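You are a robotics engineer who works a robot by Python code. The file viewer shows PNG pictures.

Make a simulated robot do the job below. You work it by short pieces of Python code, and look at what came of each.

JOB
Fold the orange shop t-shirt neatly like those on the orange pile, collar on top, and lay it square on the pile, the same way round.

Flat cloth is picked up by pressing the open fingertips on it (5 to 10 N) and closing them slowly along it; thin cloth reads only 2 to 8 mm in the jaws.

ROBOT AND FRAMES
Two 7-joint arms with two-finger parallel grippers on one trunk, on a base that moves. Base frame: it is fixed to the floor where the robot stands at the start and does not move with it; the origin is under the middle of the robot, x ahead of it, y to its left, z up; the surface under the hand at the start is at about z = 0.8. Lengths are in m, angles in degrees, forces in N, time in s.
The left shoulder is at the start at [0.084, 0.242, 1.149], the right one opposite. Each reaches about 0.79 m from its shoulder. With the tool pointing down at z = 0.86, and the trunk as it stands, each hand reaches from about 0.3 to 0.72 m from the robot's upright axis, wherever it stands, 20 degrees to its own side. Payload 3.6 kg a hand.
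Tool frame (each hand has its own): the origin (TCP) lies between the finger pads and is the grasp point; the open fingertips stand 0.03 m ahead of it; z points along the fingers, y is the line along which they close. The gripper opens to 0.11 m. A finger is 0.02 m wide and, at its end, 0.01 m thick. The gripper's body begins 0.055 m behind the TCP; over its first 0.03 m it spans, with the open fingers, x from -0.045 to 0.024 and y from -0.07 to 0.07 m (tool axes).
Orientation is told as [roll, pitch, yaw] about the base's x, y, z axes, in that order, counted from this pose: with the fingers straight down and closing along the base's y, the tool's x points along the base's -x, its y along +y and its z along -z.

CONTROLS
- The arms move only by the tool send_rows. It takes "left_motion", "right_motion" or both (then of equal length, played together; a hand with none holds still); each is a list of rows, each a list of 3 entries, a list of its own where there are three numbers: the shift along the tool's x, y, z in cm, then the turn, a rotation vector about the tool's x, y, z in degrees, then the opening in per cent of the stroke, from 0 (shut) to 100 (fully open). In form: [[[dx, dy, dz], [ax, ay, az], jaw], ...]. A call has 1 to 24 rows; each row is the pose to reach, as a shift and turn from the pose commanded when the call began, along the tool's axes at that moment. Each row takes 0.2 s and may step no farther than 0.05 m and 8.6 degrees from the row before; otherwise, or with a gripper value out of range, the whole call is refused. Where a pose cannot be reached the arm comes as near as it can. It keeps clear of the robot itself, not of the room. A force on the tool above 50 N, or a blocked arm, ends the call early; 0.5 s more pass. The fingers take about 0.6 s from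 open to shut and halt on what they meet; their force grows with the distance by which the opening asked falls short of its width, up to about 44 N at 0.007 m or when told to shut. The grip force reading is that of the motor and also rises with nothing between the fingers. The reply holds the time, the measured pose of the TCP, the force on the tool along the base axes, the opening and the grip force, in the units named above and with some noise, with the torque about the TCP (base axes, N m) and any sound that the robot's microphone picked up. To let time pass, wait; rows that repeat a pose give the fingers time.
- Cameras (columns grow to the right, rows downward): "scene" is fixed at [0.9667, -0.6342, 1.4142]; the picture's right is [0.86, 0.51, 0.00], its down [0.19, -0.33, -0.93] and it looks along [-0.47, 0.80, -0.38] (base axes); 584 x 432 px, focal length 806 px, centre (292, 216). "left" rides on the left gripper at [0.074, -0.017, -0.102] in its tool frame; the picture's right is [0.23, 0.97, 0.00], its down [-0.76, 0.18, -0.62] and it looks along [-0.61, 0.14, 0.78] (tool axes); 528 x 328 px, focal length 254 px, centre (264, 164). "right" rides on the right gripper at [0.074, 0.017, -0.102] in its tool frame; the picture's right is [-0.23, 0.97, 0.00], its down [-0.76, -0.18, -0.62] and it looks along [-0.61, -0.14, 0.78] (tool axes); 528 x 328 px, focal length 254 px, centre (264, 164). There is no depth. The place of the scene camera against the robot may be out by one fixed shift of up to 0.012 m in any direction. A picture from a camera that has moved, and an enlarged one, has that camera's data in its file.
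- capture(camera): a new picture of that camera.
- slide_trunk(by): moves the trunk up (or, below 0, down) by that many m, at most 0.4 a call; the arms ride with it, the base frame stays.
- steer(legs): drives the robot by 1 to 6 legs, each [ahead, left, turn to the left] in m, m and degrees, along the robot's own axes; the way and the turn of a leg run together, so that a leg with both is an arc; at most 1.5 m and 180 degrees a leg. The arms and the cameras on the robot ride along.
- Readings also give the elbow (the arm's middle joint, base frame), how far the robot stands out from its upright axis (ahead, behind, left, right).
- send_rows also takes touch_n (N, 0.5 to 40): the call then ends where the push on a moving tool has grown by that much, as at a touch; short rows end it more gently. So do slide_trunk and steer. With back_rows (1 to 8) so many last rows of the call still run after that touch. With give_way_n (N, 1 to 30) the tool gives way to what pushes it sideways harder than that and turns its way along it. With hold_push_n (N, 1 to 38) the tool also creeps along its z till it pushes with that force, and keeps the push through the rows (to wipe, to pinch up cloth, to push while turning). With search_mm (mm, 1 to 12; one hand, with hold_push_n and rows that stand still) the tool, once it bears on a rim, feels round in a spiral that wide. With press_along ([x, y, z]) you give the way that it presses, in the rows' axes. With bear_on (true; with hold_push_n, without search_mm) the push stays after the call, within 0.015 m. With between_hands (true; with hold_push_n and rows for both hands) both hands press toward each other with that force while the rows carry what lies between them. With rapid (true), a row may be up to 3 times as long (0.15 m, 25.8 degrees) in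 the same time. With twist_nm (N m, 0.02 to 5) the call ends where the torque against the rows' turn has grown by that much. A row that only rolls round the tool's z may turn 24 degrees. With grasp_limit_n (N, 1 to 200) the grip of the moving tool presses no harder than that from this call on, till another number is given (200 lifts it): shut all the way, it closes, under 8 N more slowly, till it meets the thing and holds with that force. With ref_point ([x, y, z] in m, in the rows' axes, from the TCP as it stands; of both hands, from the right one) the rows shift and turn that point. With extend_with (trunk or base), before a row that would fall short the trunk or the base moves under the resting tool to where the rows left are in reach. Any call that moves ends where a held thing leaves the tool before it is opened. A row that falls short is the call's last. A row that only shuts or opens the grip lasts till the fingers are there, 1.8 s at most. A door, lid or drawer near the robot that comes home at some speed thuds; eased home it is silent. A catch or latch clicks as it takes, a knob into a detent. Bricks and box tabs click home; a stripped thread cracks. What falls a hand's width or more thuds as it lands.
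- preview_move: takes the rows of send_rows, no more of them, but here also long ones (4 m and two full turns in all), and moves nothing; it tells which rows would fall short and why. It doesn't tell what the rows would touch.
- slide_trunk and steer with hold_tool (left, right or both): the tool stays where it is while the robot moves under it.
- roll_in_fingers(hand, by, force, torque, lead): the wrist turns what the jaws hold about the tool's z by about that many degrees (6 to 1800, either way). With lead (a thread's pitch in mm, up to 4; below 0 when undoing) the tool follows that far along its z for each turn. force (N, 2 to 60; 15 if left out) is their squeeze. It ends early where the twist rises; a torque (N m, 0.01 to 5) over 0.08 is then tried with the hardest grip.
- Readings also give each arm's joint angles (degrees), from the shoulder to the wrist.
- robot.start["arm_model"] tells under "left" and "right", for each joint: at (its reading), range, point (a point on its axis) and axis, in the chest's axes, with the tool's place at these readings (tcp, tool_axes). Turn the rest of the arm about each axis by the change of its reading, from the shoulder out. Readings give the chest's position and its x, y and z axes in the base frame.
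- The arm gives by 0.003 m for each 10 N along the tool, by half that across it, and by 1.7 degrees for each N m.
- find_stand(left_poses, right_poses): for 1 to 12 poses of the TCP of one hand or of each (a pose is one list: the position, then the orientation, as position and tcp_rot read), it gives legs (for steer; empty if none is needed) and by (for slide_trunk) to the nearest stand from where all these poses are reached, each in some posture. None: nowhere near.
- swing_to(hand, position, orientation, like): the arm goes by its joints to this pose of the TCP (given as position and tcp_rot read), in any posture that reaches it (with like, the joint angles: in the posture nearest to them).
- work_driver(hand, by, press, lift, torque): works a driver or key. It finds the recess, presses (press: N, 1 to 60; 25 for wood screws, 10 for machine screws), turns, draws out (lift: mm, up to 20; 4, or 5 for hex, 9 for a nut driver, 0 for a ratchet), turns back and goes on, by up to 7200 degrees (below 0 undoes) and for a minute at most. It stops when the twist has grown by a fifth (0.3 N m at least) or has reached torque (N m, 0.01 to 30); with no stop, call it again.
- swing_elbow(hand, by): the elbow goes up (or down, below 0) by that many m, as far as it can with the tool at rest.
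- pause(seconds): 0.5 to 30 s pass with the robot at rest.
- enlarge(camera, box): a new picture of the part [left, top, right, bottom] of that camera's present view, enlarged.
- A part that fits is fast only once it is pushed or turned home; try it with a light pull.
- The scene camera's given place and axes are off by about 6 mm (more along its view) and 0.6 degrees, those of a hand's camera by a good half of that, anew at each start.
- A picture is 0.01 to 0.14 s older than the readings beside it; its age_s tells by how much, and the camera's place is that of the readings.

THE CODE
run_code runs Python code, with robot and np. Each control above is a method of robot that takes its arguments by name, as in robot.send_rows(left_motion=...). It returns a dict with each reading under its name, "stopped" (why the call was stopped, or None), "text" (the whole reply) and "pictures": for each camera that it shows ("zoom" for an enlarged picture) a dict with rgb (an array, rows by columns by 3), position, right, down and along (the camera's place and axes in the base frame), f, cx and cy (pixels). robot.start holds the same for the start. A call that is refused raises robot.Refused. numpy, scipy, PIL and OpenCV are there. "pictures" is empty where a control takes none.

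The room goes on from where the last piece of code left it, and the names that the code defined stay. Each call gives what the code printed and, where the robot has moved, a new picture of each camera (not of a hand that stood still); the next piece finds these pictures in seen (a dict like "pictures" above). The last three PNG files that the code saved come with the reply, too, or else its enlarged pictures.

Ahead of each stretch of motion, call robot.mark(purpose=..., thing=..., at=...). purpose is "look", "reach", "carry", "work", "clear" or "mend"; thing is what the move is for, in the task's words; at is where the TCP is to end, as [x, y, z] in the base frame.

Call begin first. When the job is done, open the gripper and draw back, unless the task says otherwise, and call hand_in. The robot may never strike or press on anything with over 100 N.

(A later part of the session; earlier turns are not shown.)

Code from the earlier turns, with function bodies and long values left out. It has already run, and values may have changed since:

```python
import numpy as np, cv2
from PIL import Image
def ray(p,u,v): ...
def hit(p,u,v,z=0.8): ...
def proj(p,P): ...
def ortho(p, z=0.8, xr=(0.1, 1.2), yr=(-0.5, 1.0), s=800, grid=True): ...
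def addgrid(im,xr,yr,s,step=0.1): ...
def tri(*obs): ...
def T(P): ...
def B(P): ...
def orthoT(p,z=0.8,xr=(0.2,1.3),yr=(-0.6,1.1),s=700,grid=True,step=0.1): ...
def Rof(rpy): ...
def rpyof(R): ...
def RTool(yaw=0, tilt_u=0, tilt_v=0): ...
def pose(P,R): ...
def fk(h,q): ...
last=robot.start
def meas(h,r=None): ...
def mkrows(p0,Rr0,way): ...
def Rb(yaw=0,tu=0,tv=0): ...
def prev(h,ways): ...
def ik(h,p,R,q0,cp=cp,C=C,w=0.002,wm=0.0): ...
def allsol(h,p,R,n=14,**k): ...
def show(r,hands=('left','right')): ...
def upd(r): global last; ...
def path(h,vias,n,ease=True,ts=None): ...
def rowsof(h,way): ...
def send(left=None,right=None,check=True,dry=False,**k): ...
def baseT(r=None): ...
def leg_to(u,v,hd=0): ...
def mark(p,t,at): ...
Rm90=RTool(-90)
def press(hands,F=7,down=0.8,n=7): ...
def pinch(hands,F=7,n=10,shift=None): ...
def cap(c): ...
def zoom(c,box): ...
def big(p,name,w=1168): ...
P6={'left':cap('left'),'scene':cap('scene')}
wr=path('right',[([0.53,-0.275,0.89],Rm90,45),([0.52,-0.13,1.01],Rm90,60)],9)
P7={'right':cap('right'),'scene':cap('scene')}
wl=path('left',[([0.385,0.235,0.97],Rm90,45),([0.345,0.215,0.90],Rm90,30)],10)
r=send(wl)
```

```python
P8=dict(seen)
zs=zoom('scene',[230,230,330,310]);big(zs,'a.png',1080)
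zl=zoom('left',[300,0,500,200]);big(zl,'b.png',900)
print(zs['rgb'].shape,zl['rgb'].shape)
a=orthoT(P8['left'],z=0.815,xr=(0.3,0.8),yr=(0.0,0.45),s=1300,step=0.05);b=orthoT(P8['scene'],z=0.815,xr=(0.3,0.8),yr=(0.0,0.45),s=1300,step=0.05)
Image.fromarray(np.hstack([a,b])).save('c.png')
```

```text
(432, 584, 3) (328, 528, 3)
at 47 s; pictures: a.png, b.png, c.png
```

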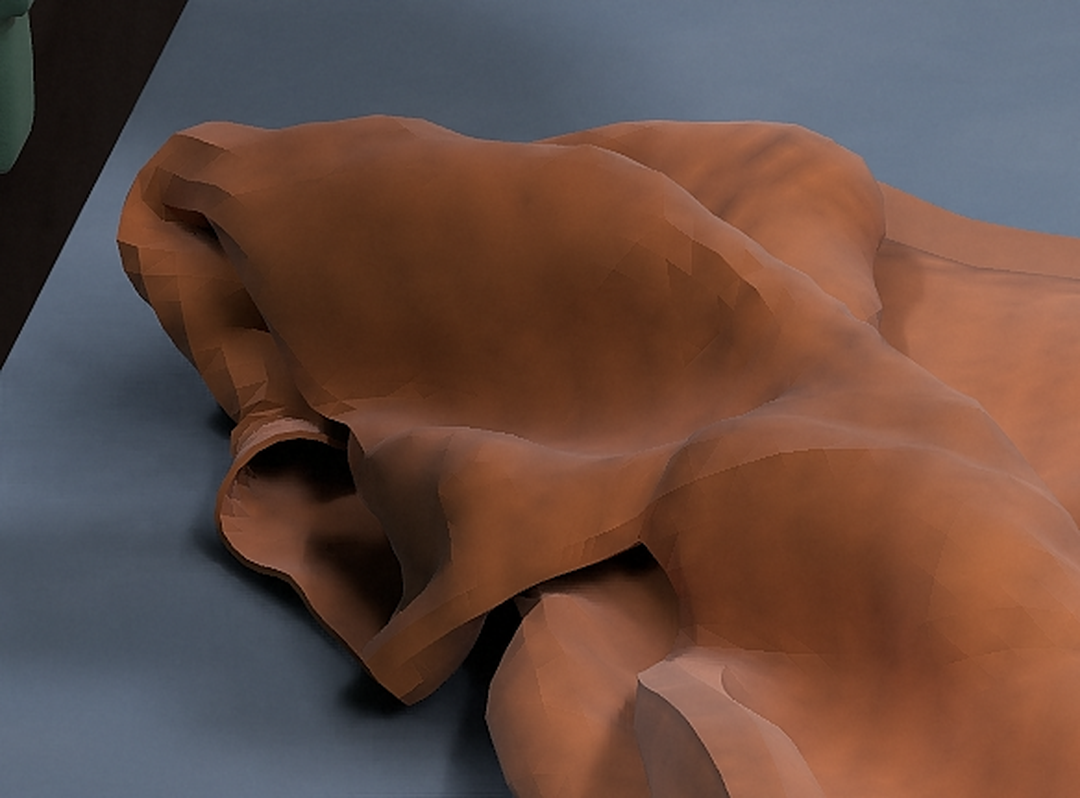

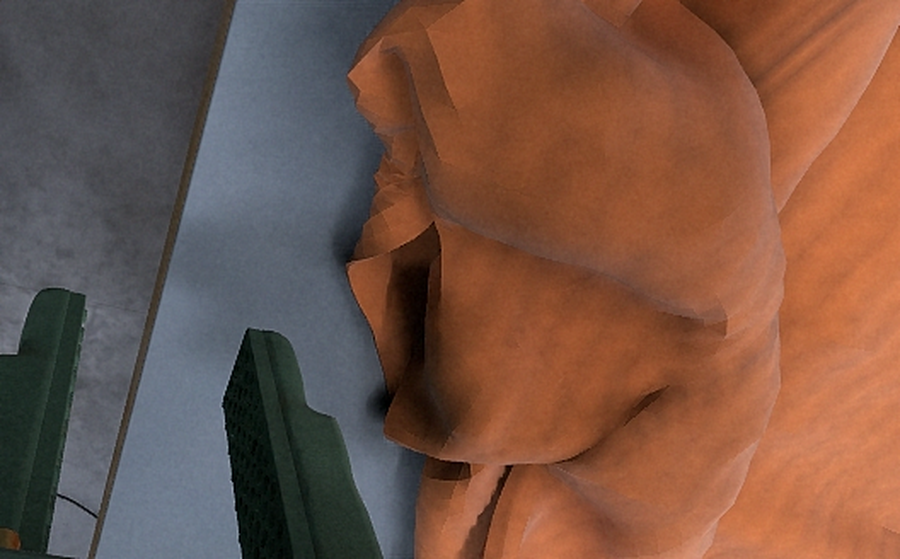

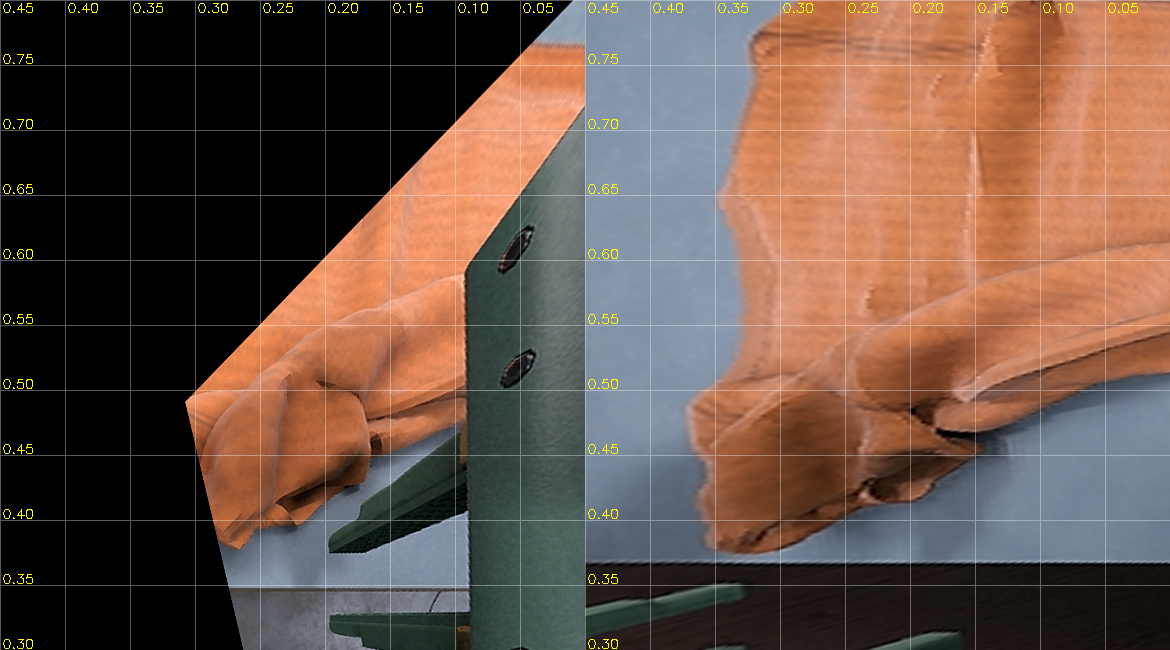

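```python
mark('mend','orange t-shirt, near sleeve top corner',[0.375,0.335,0.92])
wl=path('left',[([0.375,0.335,0.92],Rm90,75)],6)
r=send(wl)
P9={'left':cap('left')}
zl2=zoom('left',[170,20,450,194]);big(zl2,'b.png',1168)
a=orthoT(P9['left'],z=0.82,xr=(0.3,0.65),yr=(0.1,0.45),s=2200,step=0.05)
Image.fromarray(a).save('c.png')
```

```text
t 48.5 stopped None
left T [0.3756 0.3353 0.92  ] rotT [  0.2  -0.2 -90. ] F [-0.2 -0.   0.1] w 0.0829 gf 0.0 q [  78.   80.  -73.  119.  118. -106.  -18.]
at 48 s; pictures: scene, left, b.png, c.png
```

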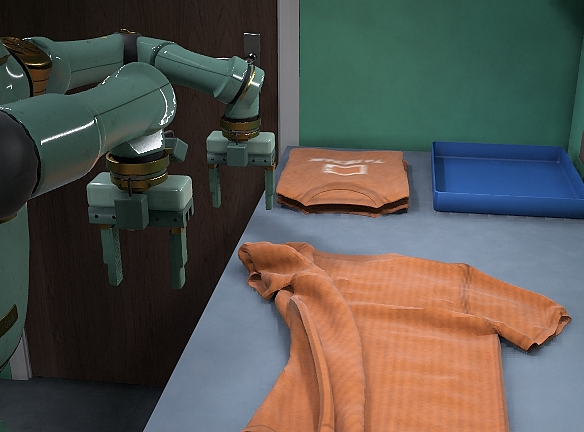

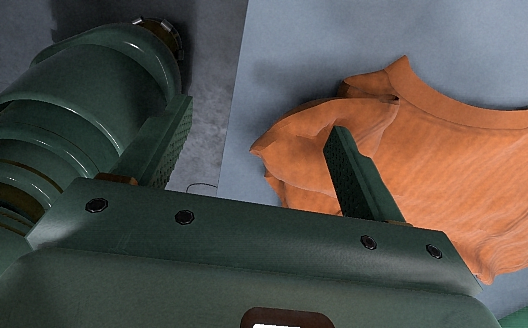

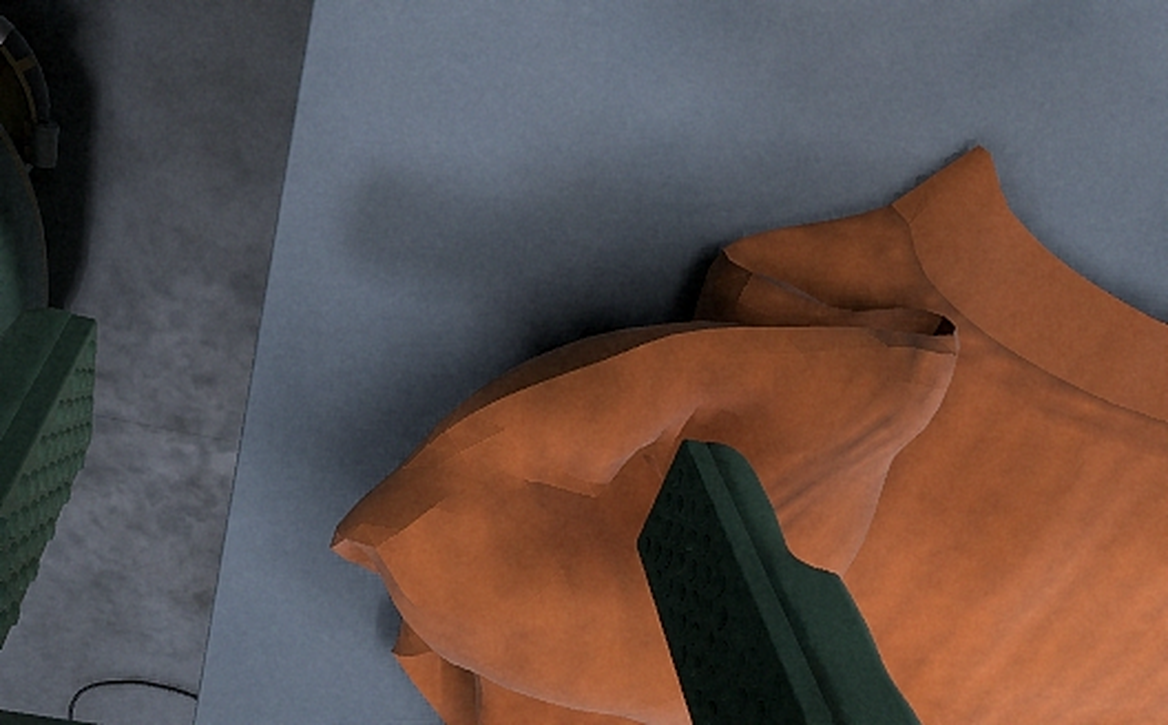

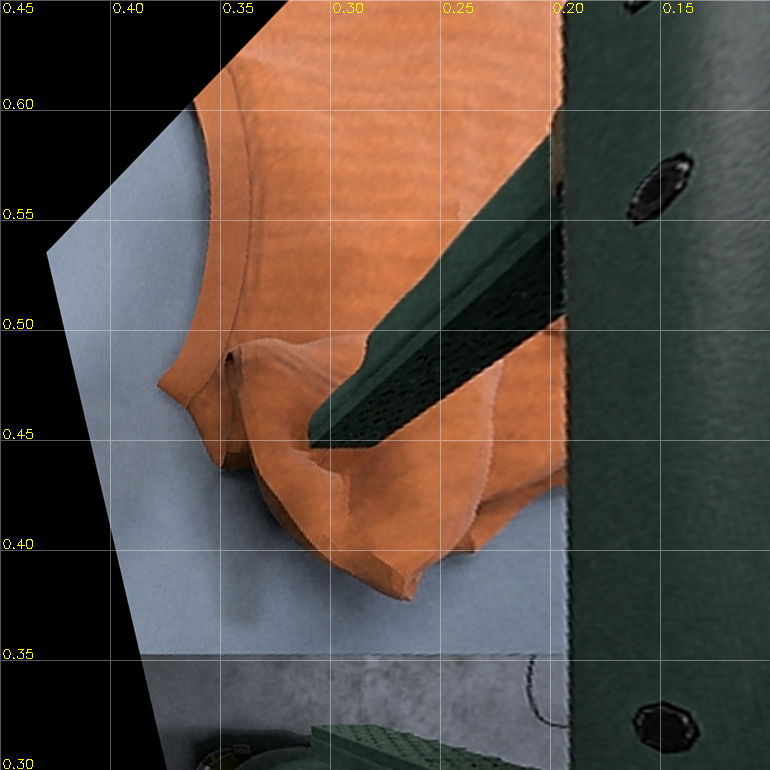

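```python
k=1168/528
print('heap end',*[ (T(X),e) for X,e in [tri((zl2,333/k,545/k),(zl,348*528/900,78*528/900),(zs,118*584/1080,240*584/1080))]])
print('heap end L only',T(tri((zl2,333/k,545/k),(zl,348*528/900,78*528/900))[0]))
print('cuff lip',T(tri((zl2,393/k,655/k),(zl,347*528/900,264*528/900))[0]))
print('lower corner',T(tri((zs,365*584/1080,660*584/1080),(zl,386*528/900,437*528/900))[0]))
print('hem corner',[T(hit(P8['right'],u,v,0.81)) for u,v in [(467,54),(485,56),(372,84),(489,138)]])
mark('mend','orange t-shirt, near sleeve and hem corner',[0.39,0.275,0.83])
wl=path('left',[([0.345,0.277,0.89],RTool(0,35),60)],15)
wr=path('right',[([0.53,-0.155,0.90],Rm90,50)],15)
r=send(wl,wr)
P10={'left':cap('left'),'right':cap('right')}
big(zoom('left',[130,20,410,194]),'a.png');big(zoom('right',[130,20,430,206]),'b.png')
Image.fromarray(orthoT(P10['right'],z=0.81,xr=(0.4,0.7),yr=(-0.35,-0.05),s=2500,step=0.05)).save('c.png')
```

```text
heap end (array([0.3783, 0.2698, 0.8291]), [0.0019, 0.0047, 0.0058])
heap end L only [0.3768 0.2662 0.8219]
cuff lip [0.4026 0.2161 0.7985]
lower corner [0.4405 0.1656 0.8076]
hem corner [array([ 0.5784, -0.1896,  0.81  ]), array([ 0.5987, -0.1965,  0.81  ]), array([ 0.4754, -0.2015,  0.81  ]), array([ 0.6374, -0.3178,  0.81  ])]
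Traceback (most recent call last):
  File "code32", line 11, in <module>
    r=send(wl,wr)
  File "code11", line 39, in send
    if 'every row is in reach' not in t or 'fall short' in t: raise RuntimeError(t)
                                                              ^^^^^^^^^^^^^^^^^^^^^
RuntimeError: left hand would fall short: row 14, 15 (row 14: joint 4 at its end (1 is at the shoulder); short by 0.006 m and 6.0 degrees; the last pose is in reach with the trunk moved by 0.05 m; with extend_with the robot looks for a place from which the rows are in reach)
at 48 s; pictures: scene
```

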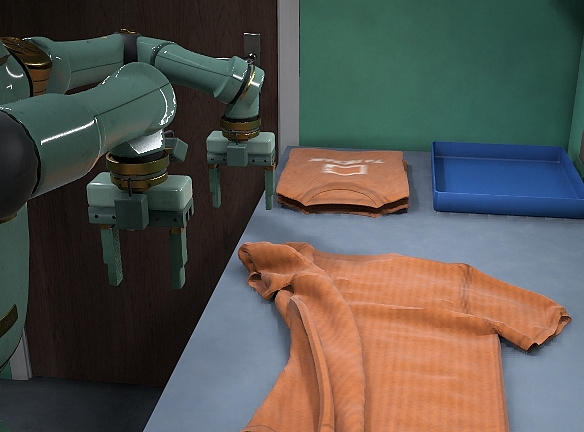

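```python
wl=path('left',[([0.368,0.272,0.885],RTool(-90,20),45)],8)
wr=path('right',[([0.565,-0.165,0.90],Rm90,45)],8)
r=send(wl,wr)
P10={'left':cap('left'),'right':cap('right')}
za=zoom('left',[130,20,410,194]);big(za,'a.png');zb=zoom('right',[130,20,430,206]);big(zb,'b.png')
Image.fromarray(orthoT(P10['right'],z=0.81,xr=(0.4,0.7),yr=(-0.35,-0.05),s=2500,step=0.05)).save('c.png')
```

```text
t 50.6 stopped None
left T [0.3674 0.2713 0.8851] rotT [ 19.9  -0.1 -90. ] F [-0.2  0.2  0.2] w 0.05 gf 0.0 q [ 68.  80. -76. 137.  81. -85.  -5.]
right T [ 0.565  -0.1648  0.9004] rotT [  0.    0.  -89.8] F [-0.1 -0.3  0.1] w 0.0493 gf 0.0 q [ 103.   17. -106.   67. -109.   92.  -68.]
at 51 s; pictures: scene, right, left, a.png, b.png, c.png
```

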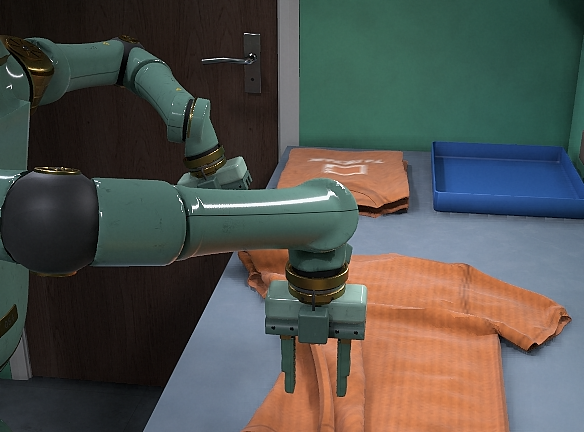

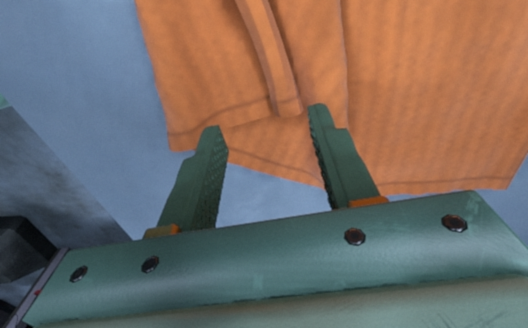

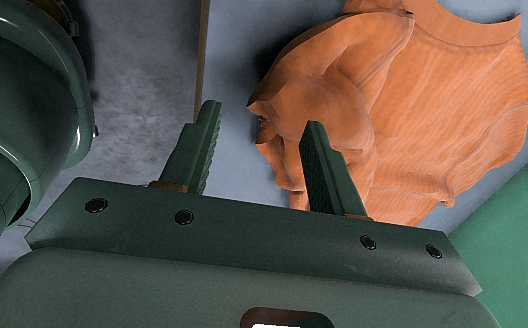

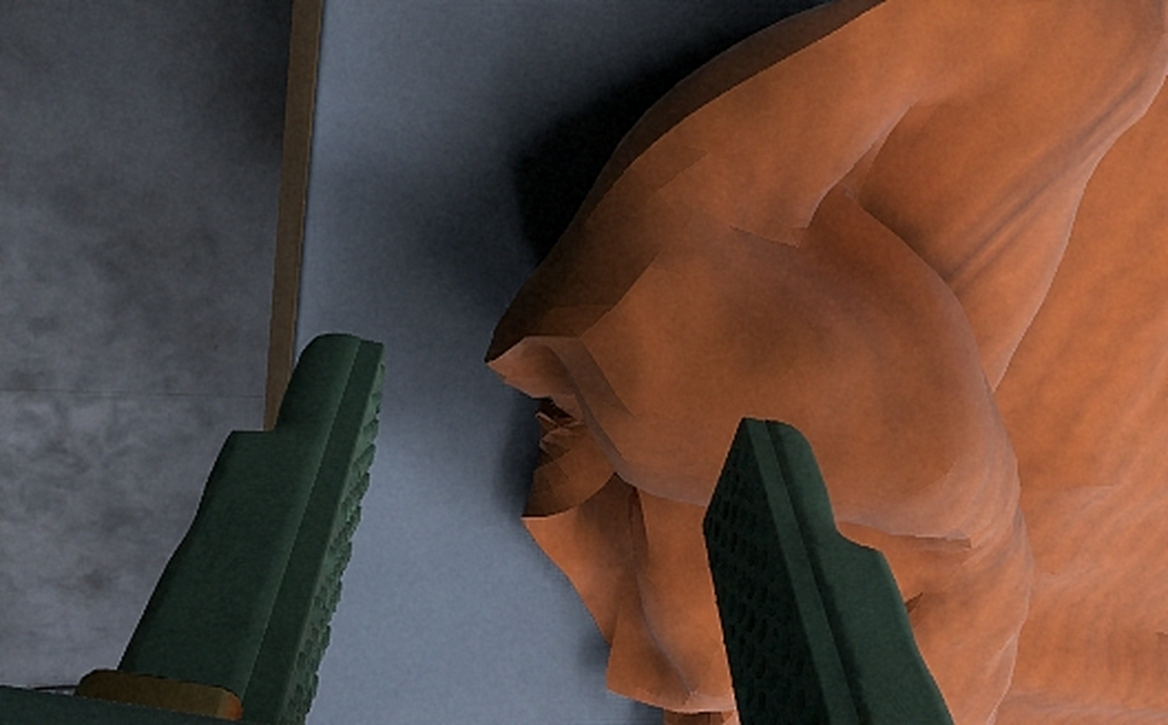

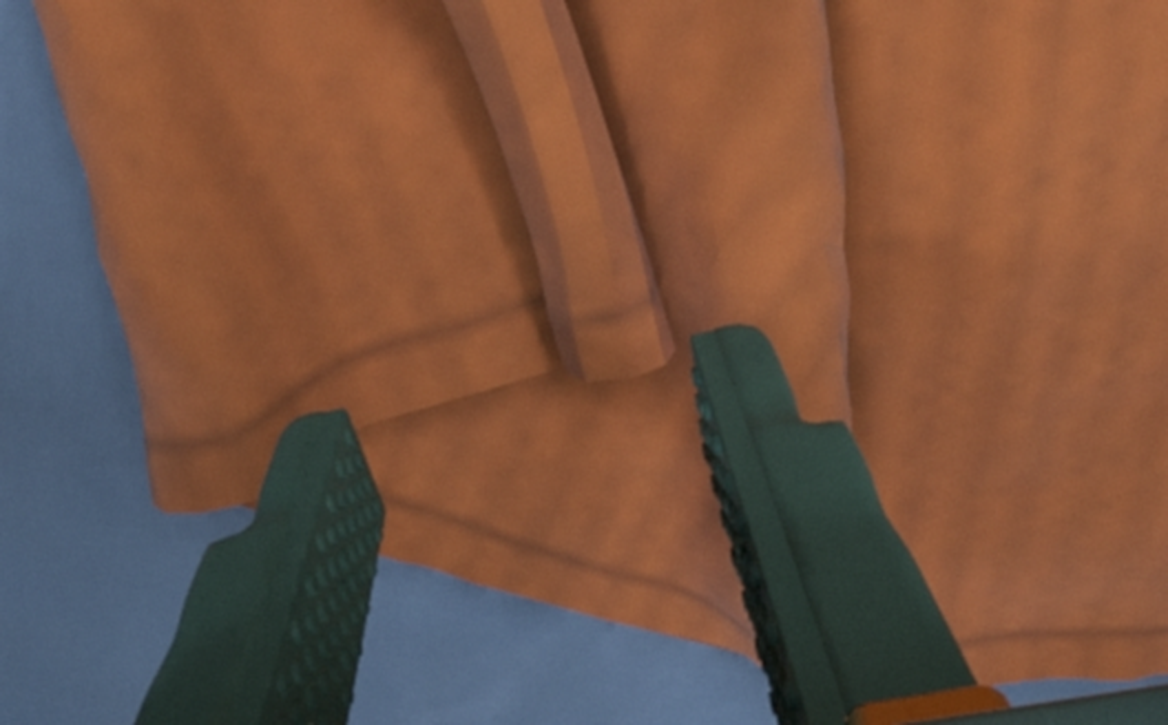

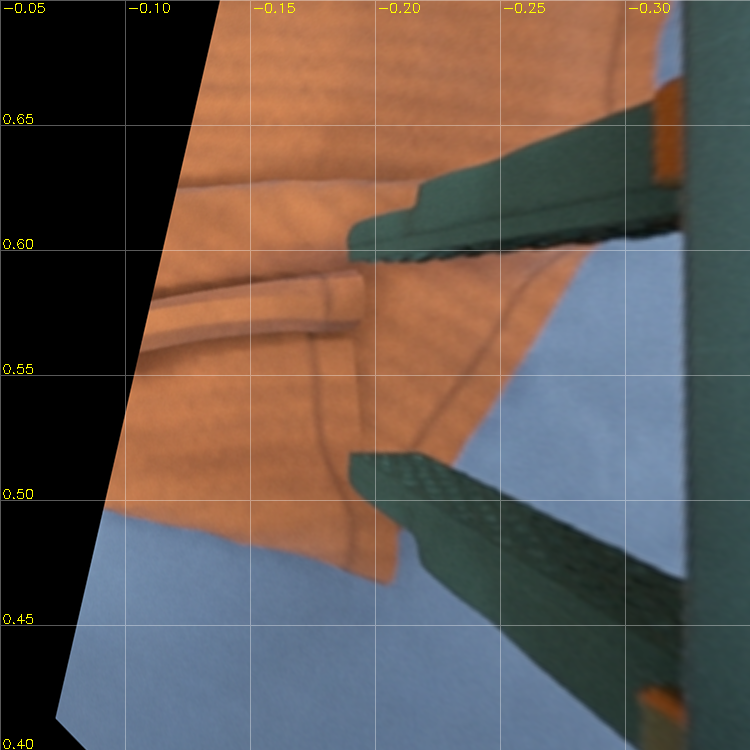

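```python
zq=P8['right']
big(cv2.resize(zq['rgb'][20:110,420:528],None,fx=8,fy=8,interpolation=cv2.INTER_CUBIC),'a.png',864)
for a_,b_ in [((469,56),(588,380)),((485,55),(673,355)),((372,85),(158,510))]:
    X,e=tri((zq,*a_),(zb,b_[0]/k,b_[1]/k));print(T(X),e)
X,e=tri((za,486/k,358/k),(zl2,333/k,545/k),(zl,348*528/900,78*528/900));print(T(X),e)
```

```text
[ 0.5733 -0.1877  0.8217] [0.0004, 0.0004]
[ 0.5913 -0.1897  0.8187] [0.0015, 0.0015]
[ 0.4724 -0.199   0.8197] [0.0008, 0.0008]
[0.3769 0.2663 0.8233] [0.001, 0.0006, 0.001]
at 51 s; pictures: a.png
```

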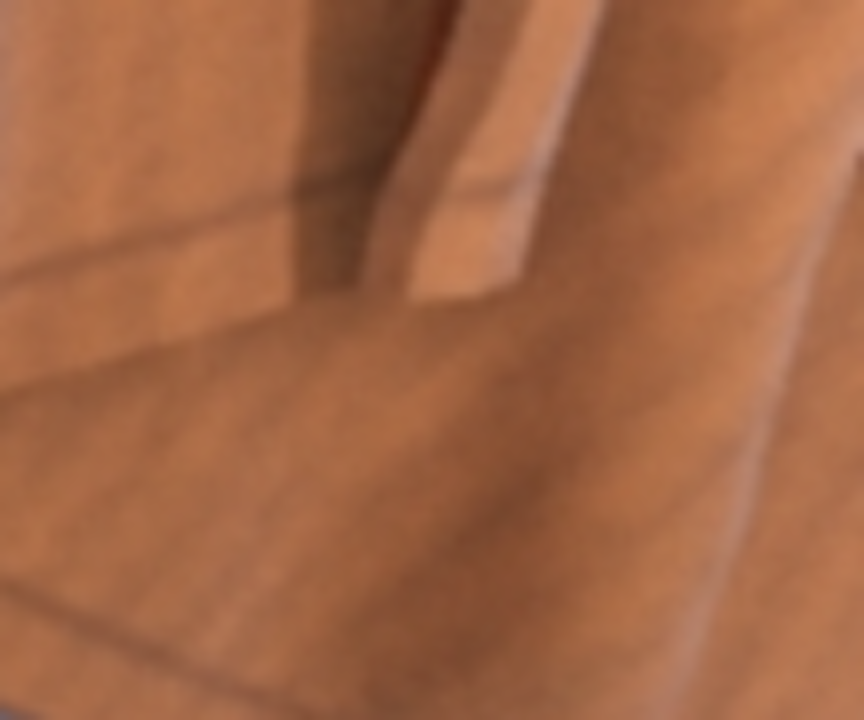

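```python
RL=RTool(-90,20)
wl=path('left',[([0.383,0.271,0.845],RL,45)],6); wr=path('right',[([0.579,-0.170,0.842],Rm90,36)],6)
cl=[(B([0.383+0.002*f,0.271,0.845-0.009*f]),RL,j) for f,j in [(0.2,38),(0.45,30),(0.7,22),(1,14),(1,0),(1,0),(1,0)]]
cr=[(B([0.579,-0.170,0.842]),Rm90,j) for j in (31,26,20,14,0,0,0)]
r=send(wl+cl,wr+cr,grasp_limit_n=14)
big(zoom('left',[130,20,410,194]),'a.png');big(zoom('right',[130,20,430,206]),'b.png')
```

```text
t 55.5 stopped None
left T [0.3849 0.2715 0.836 ] rotT [ 20.    0.3 -90. ] F [0.5 0.3 1.2] w 0.0038 gf 14.6 q [ 63.  75. -78. 129.  72. -79.  -6.]
right T [ 0.5794 -0.1699  0.8422] rotT [ -0.1   0.  -90.2] F [ 0.3 -0.3  0.3] w 0.0035 gf 15.0 q [  96.   14. -107.   58. -109.   86.  -71.]
at 56 s; pictures: scene, right, left, a.png, b.png
```

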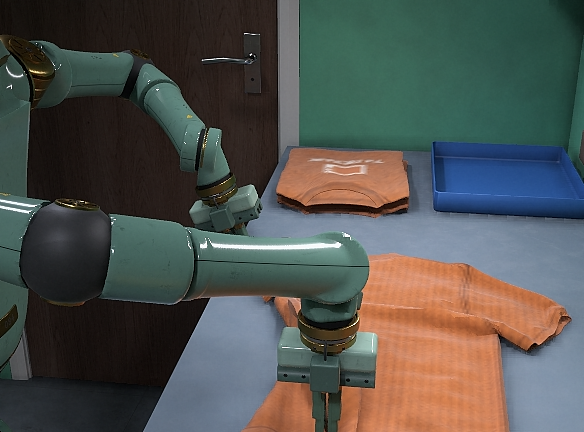

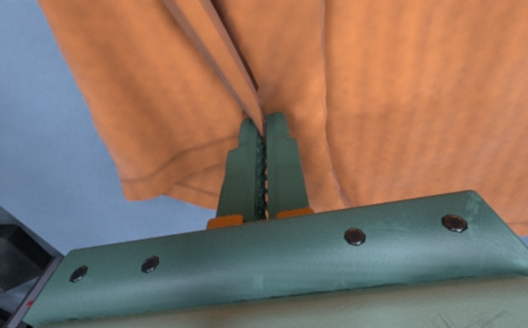

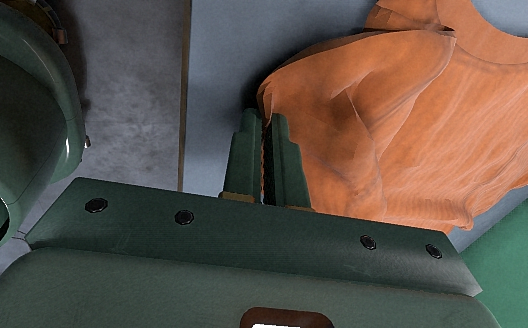

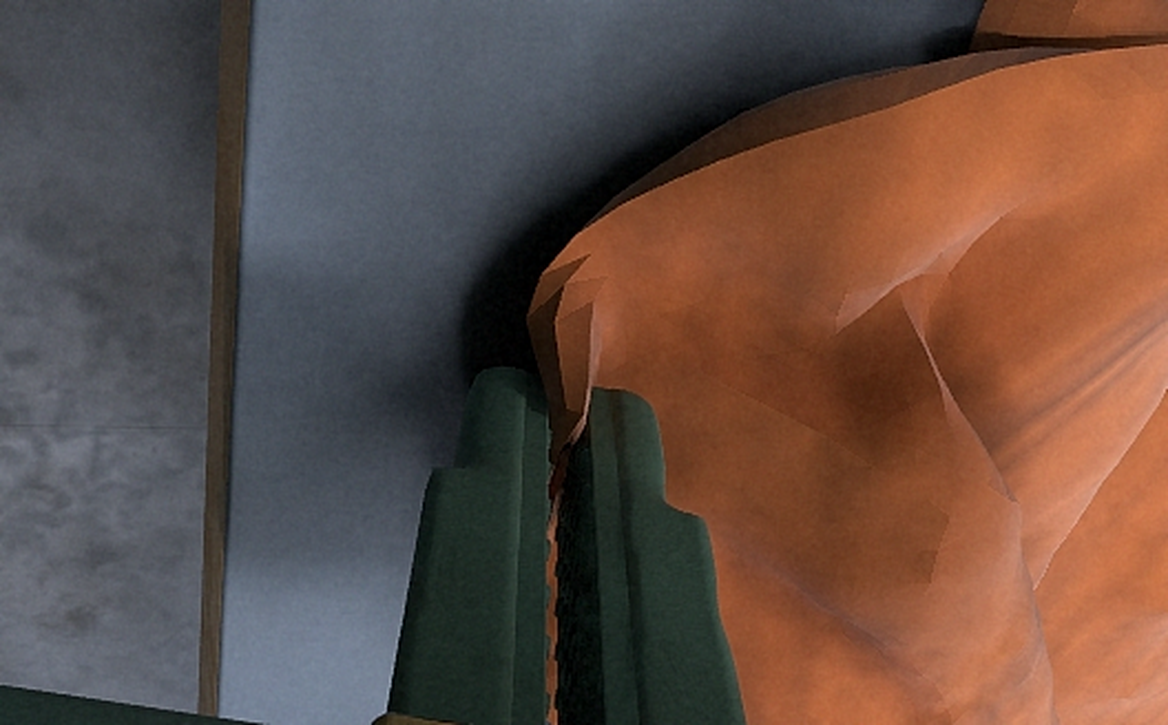

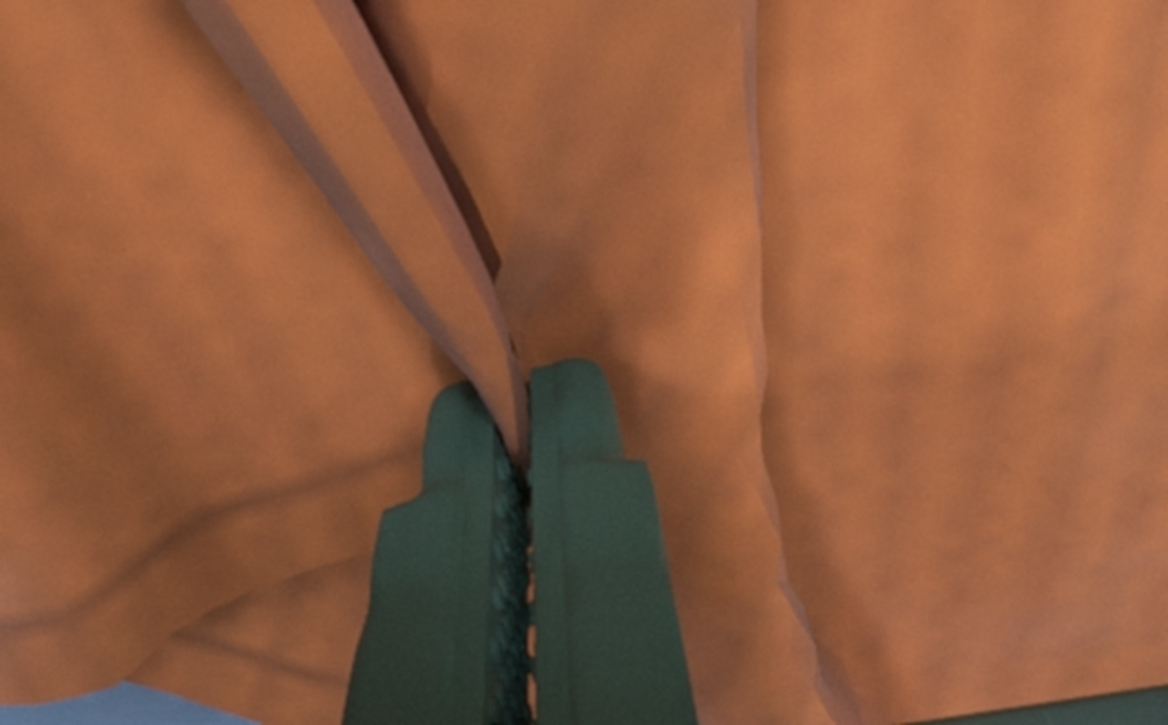

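```python
mark('mend','orange t-shirt: spread the near side out again',[0.33,0.27,1.03])
wl=path('left',[([0.385,0.271,0.90],RTool(-90,18),0),([0.375,0.27,0.98],RTool(-90,12),0)],9)
wr=path('right',[([0.572,-0.18,0.885],Rm90,0),([0.50,-0.25,0.945],Rm90,0)],9)
r=send(wl,wr)
```

```text
t 57.8 stopped None
left T [0.3752 0.27   0.9799] rotT [ 11.9  -0.3 -90.1] F [ 0.2 -0.1 -0.5] w 0.0038 gf 14.5 q [  83.   77.  -68.  132.  117. -109.   -1.]
right T [ 0.4996 -0.2499  0.9445] rotT [  0.2   0.1 -90.1] F [ 0.1  0.7 -0.5] w 0.0035 gf 15.2 q [ 111.   38. -108.   95. -111.   94.  -63.]
at 58 s; pictures: scene, right, left
```

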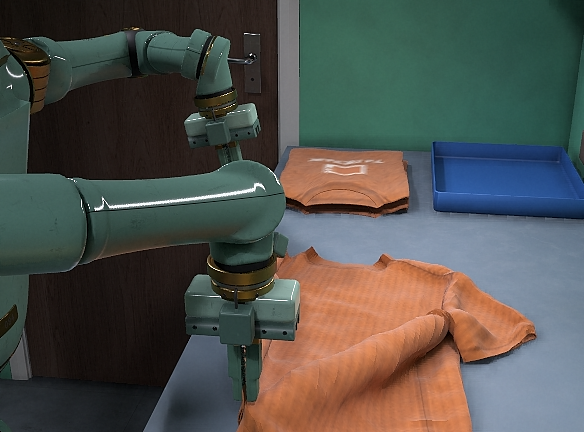

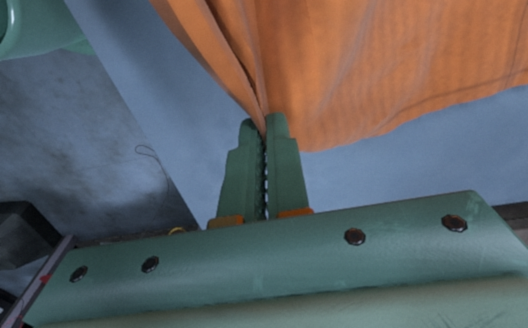

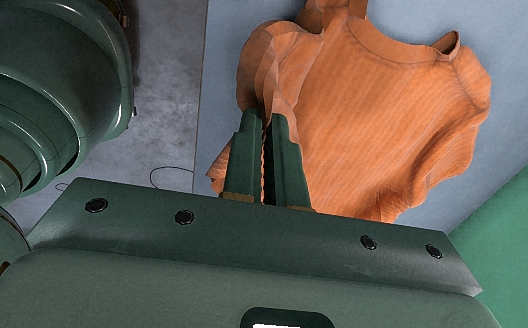

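```python
P11={'left':cap('left'),'right':cap('right'),'scene':cap('scene')}
big(zoom('scene',[200,220,560,432]),'a.png');big(P11['right'],'b.png',1056)
a=orthoT(P11['left'],z=0.805,xr=(0.3,0.95),yr=(0.0,0.45),s=1000,step=0.05);b=orthoT(P11['scene'],z=0.805,xr=(0.3,0.95),yr=(-0.2,0.45),s=1000,step=0.05)
Image.fromarray(np.hstack([a,b])).save('c.png')
show(last)
```

```text
t 57.8 stopped None
left T [0.3752 0.27   0.9799] rotT [ 11.9  -0.3 -90.1] F [ 0.2 -0.1 -0.5] w 0.0038 gf 14.5 q [  83.   77.  -68.  132.  117. -109.   -1.]
right T [ 0.4996 -0.2499  0.9445] rotT [  0.2   0.1 -90.1] F [ 0.1  0.7 -0.5] w 0.0035 gf 15.2 q [ 111.   38. -108.   95. -111.   94.  -63.]
at 59 s; pictures: a.png, b.png, c.png
```

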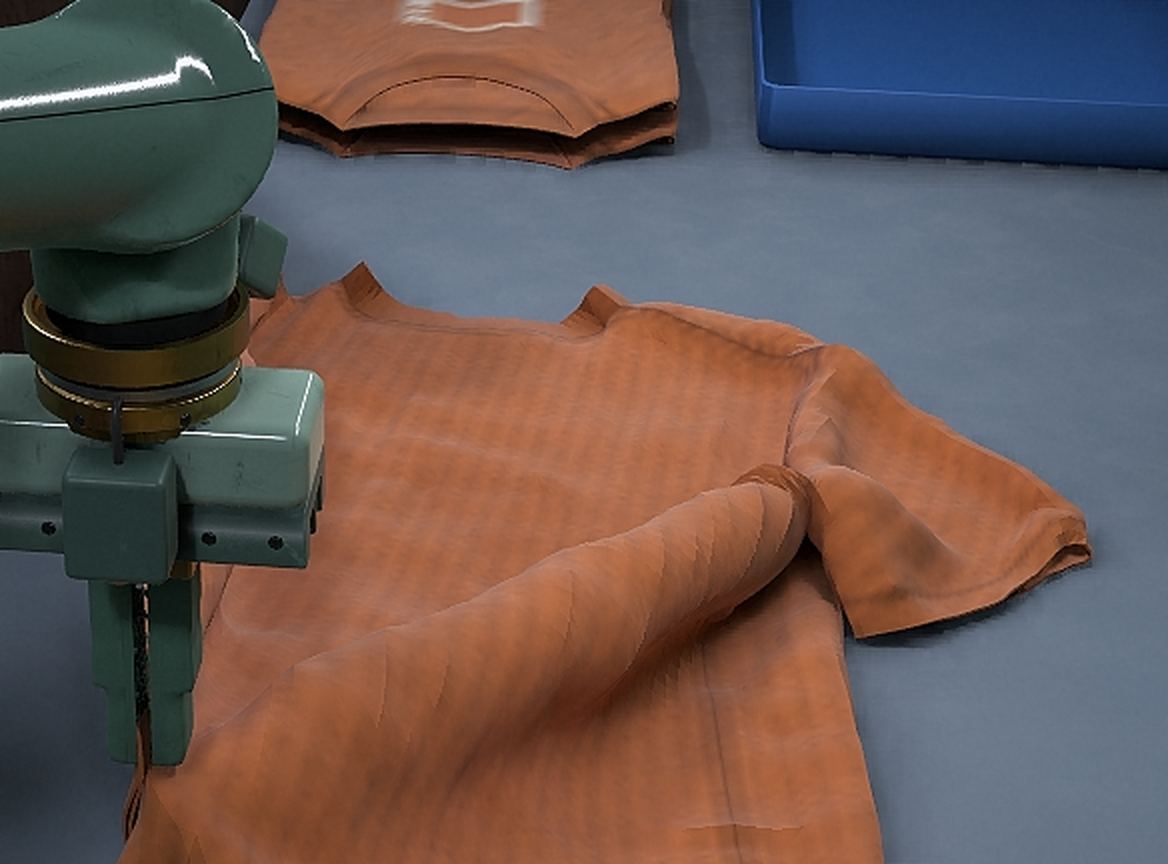

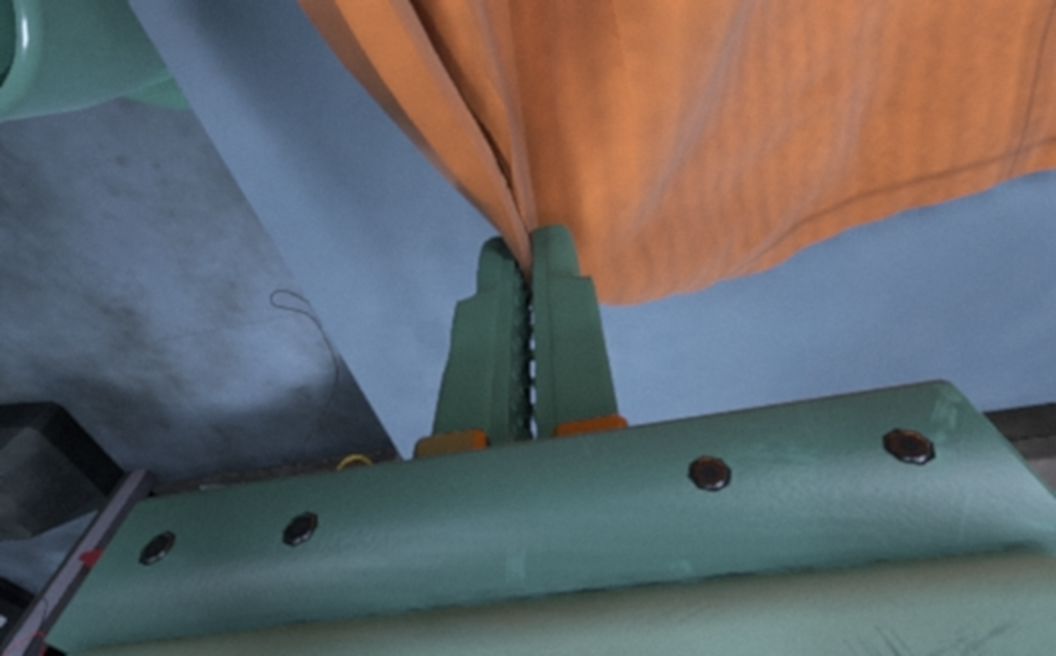

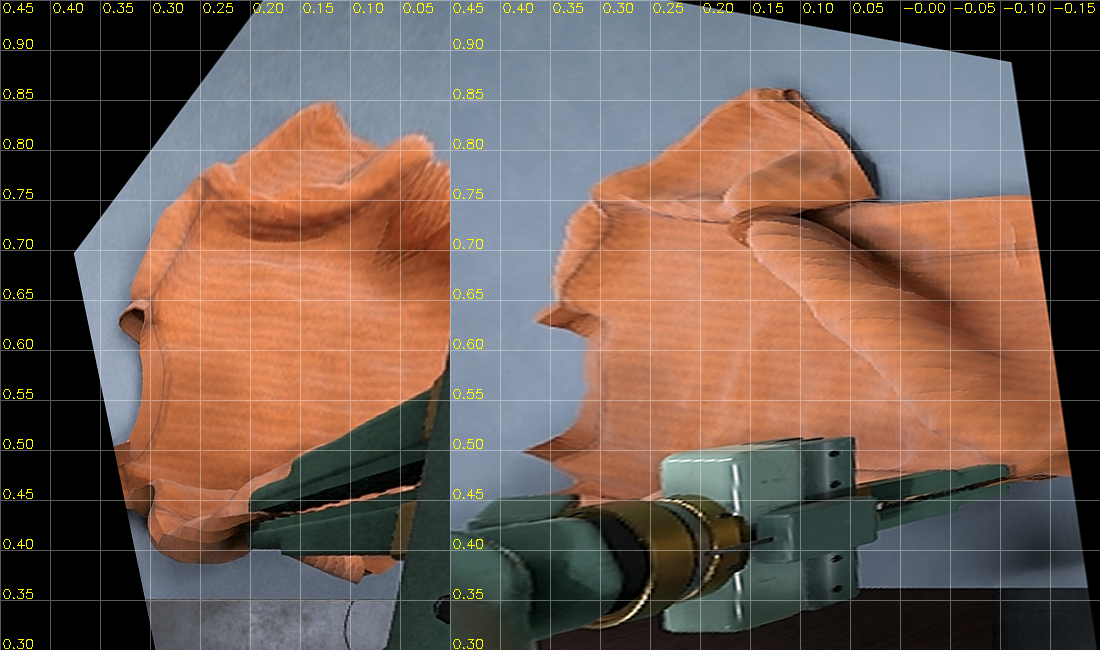

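```python
mark('mend','orange t-shirt, near hem corner',[0.59,-0.175,0.85])
wr=path('right',[([0.565,-0.19,0.895],Rm90,0),([0.590,-0.175,0.848],Rm90,0)],8)
wr+=[(B([0.590,-0.175,0.848]),Rm90,j) for j in (20,40)]+[(B([0.590,-0.172,0.848+d]),Rm90,45) for d in (0.005,0.02,0.04)]
r=send(right=wr)
P12={'right':cap('right')}
zb=zoom('right',[130,20,430,206]);big(zb,'b.png')
```

```text
t 62.5 stopped None
right T [ 0.5895 -0.1721  0.888 ] rotT [ -0.2   0.1 -89.6] F [-0.2 -0.3  0. ] w 0.0493 gf 0.1 q [ 101.   14. -107.   57. -107.   91.  -75.]
at 63 s; pictures: scene, right, b.png
```

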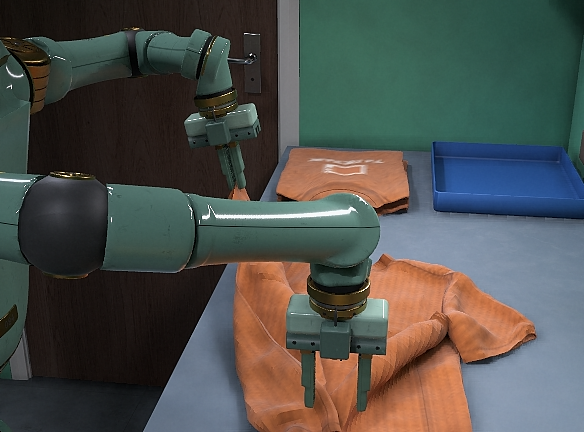

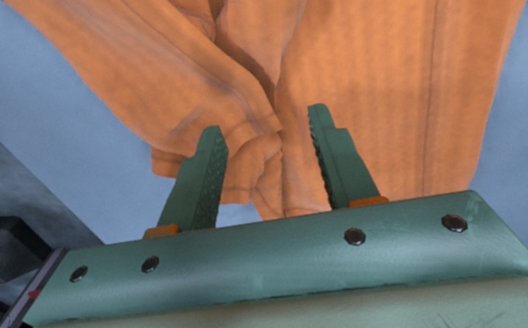

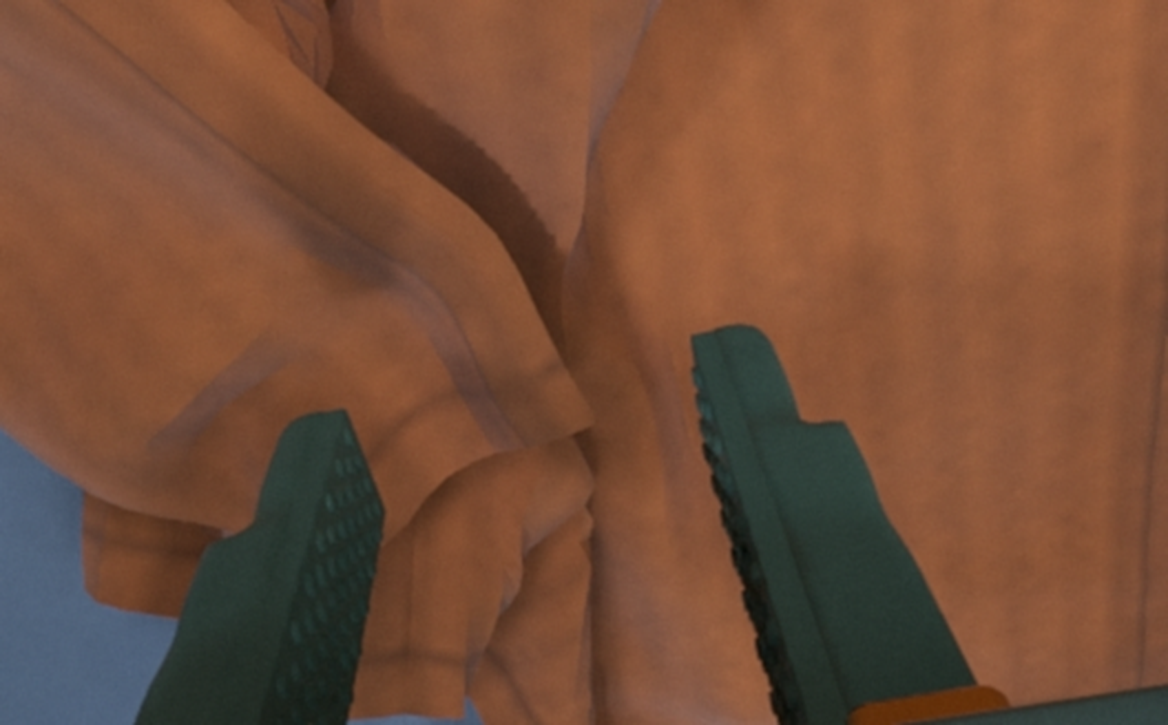

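```python
mark('mend','orange t-shirt: lift the near side seam',[0.40,0.28,1.21])
wl=path('left',[([0.40,0.28,1.21],RTool(-90,48),0)],12)
wr=path('right',[([0.58,-0.15,0.94],RTool(-85),45),([0.56,-0.10,0.98],RTool(-75),45)],12)
r=send(wl,wr)
P13={'right':cap('right'),'left':cap('left'),'scene':cap('scene')}
zb=zoom('right',[130,0,430,186]);big(zb,'b.png');big(P13['scene'],'a.png')
```

```text
t 65.5 stopped None
left T [0.4    0.2791 1.2106] rotT [ 47.8   0.1 -90. ] F [-0.1 -0.3 -1. ] w 0.0038 gf 13.9 q [ 108.   77.  -52.  133.  122. -116.    1.]
right T [ 0.5608 -0.1     0.9798] rotT [  0.1   0.  -75.3] F [ 0.2 -0.6 -0.1] w 0.0493 gf 0.2 q [ 111.    8. -106.   62. -104.   99.  -83.]
at 66 s; pictures: scene, right, left, b.png, a.png
```

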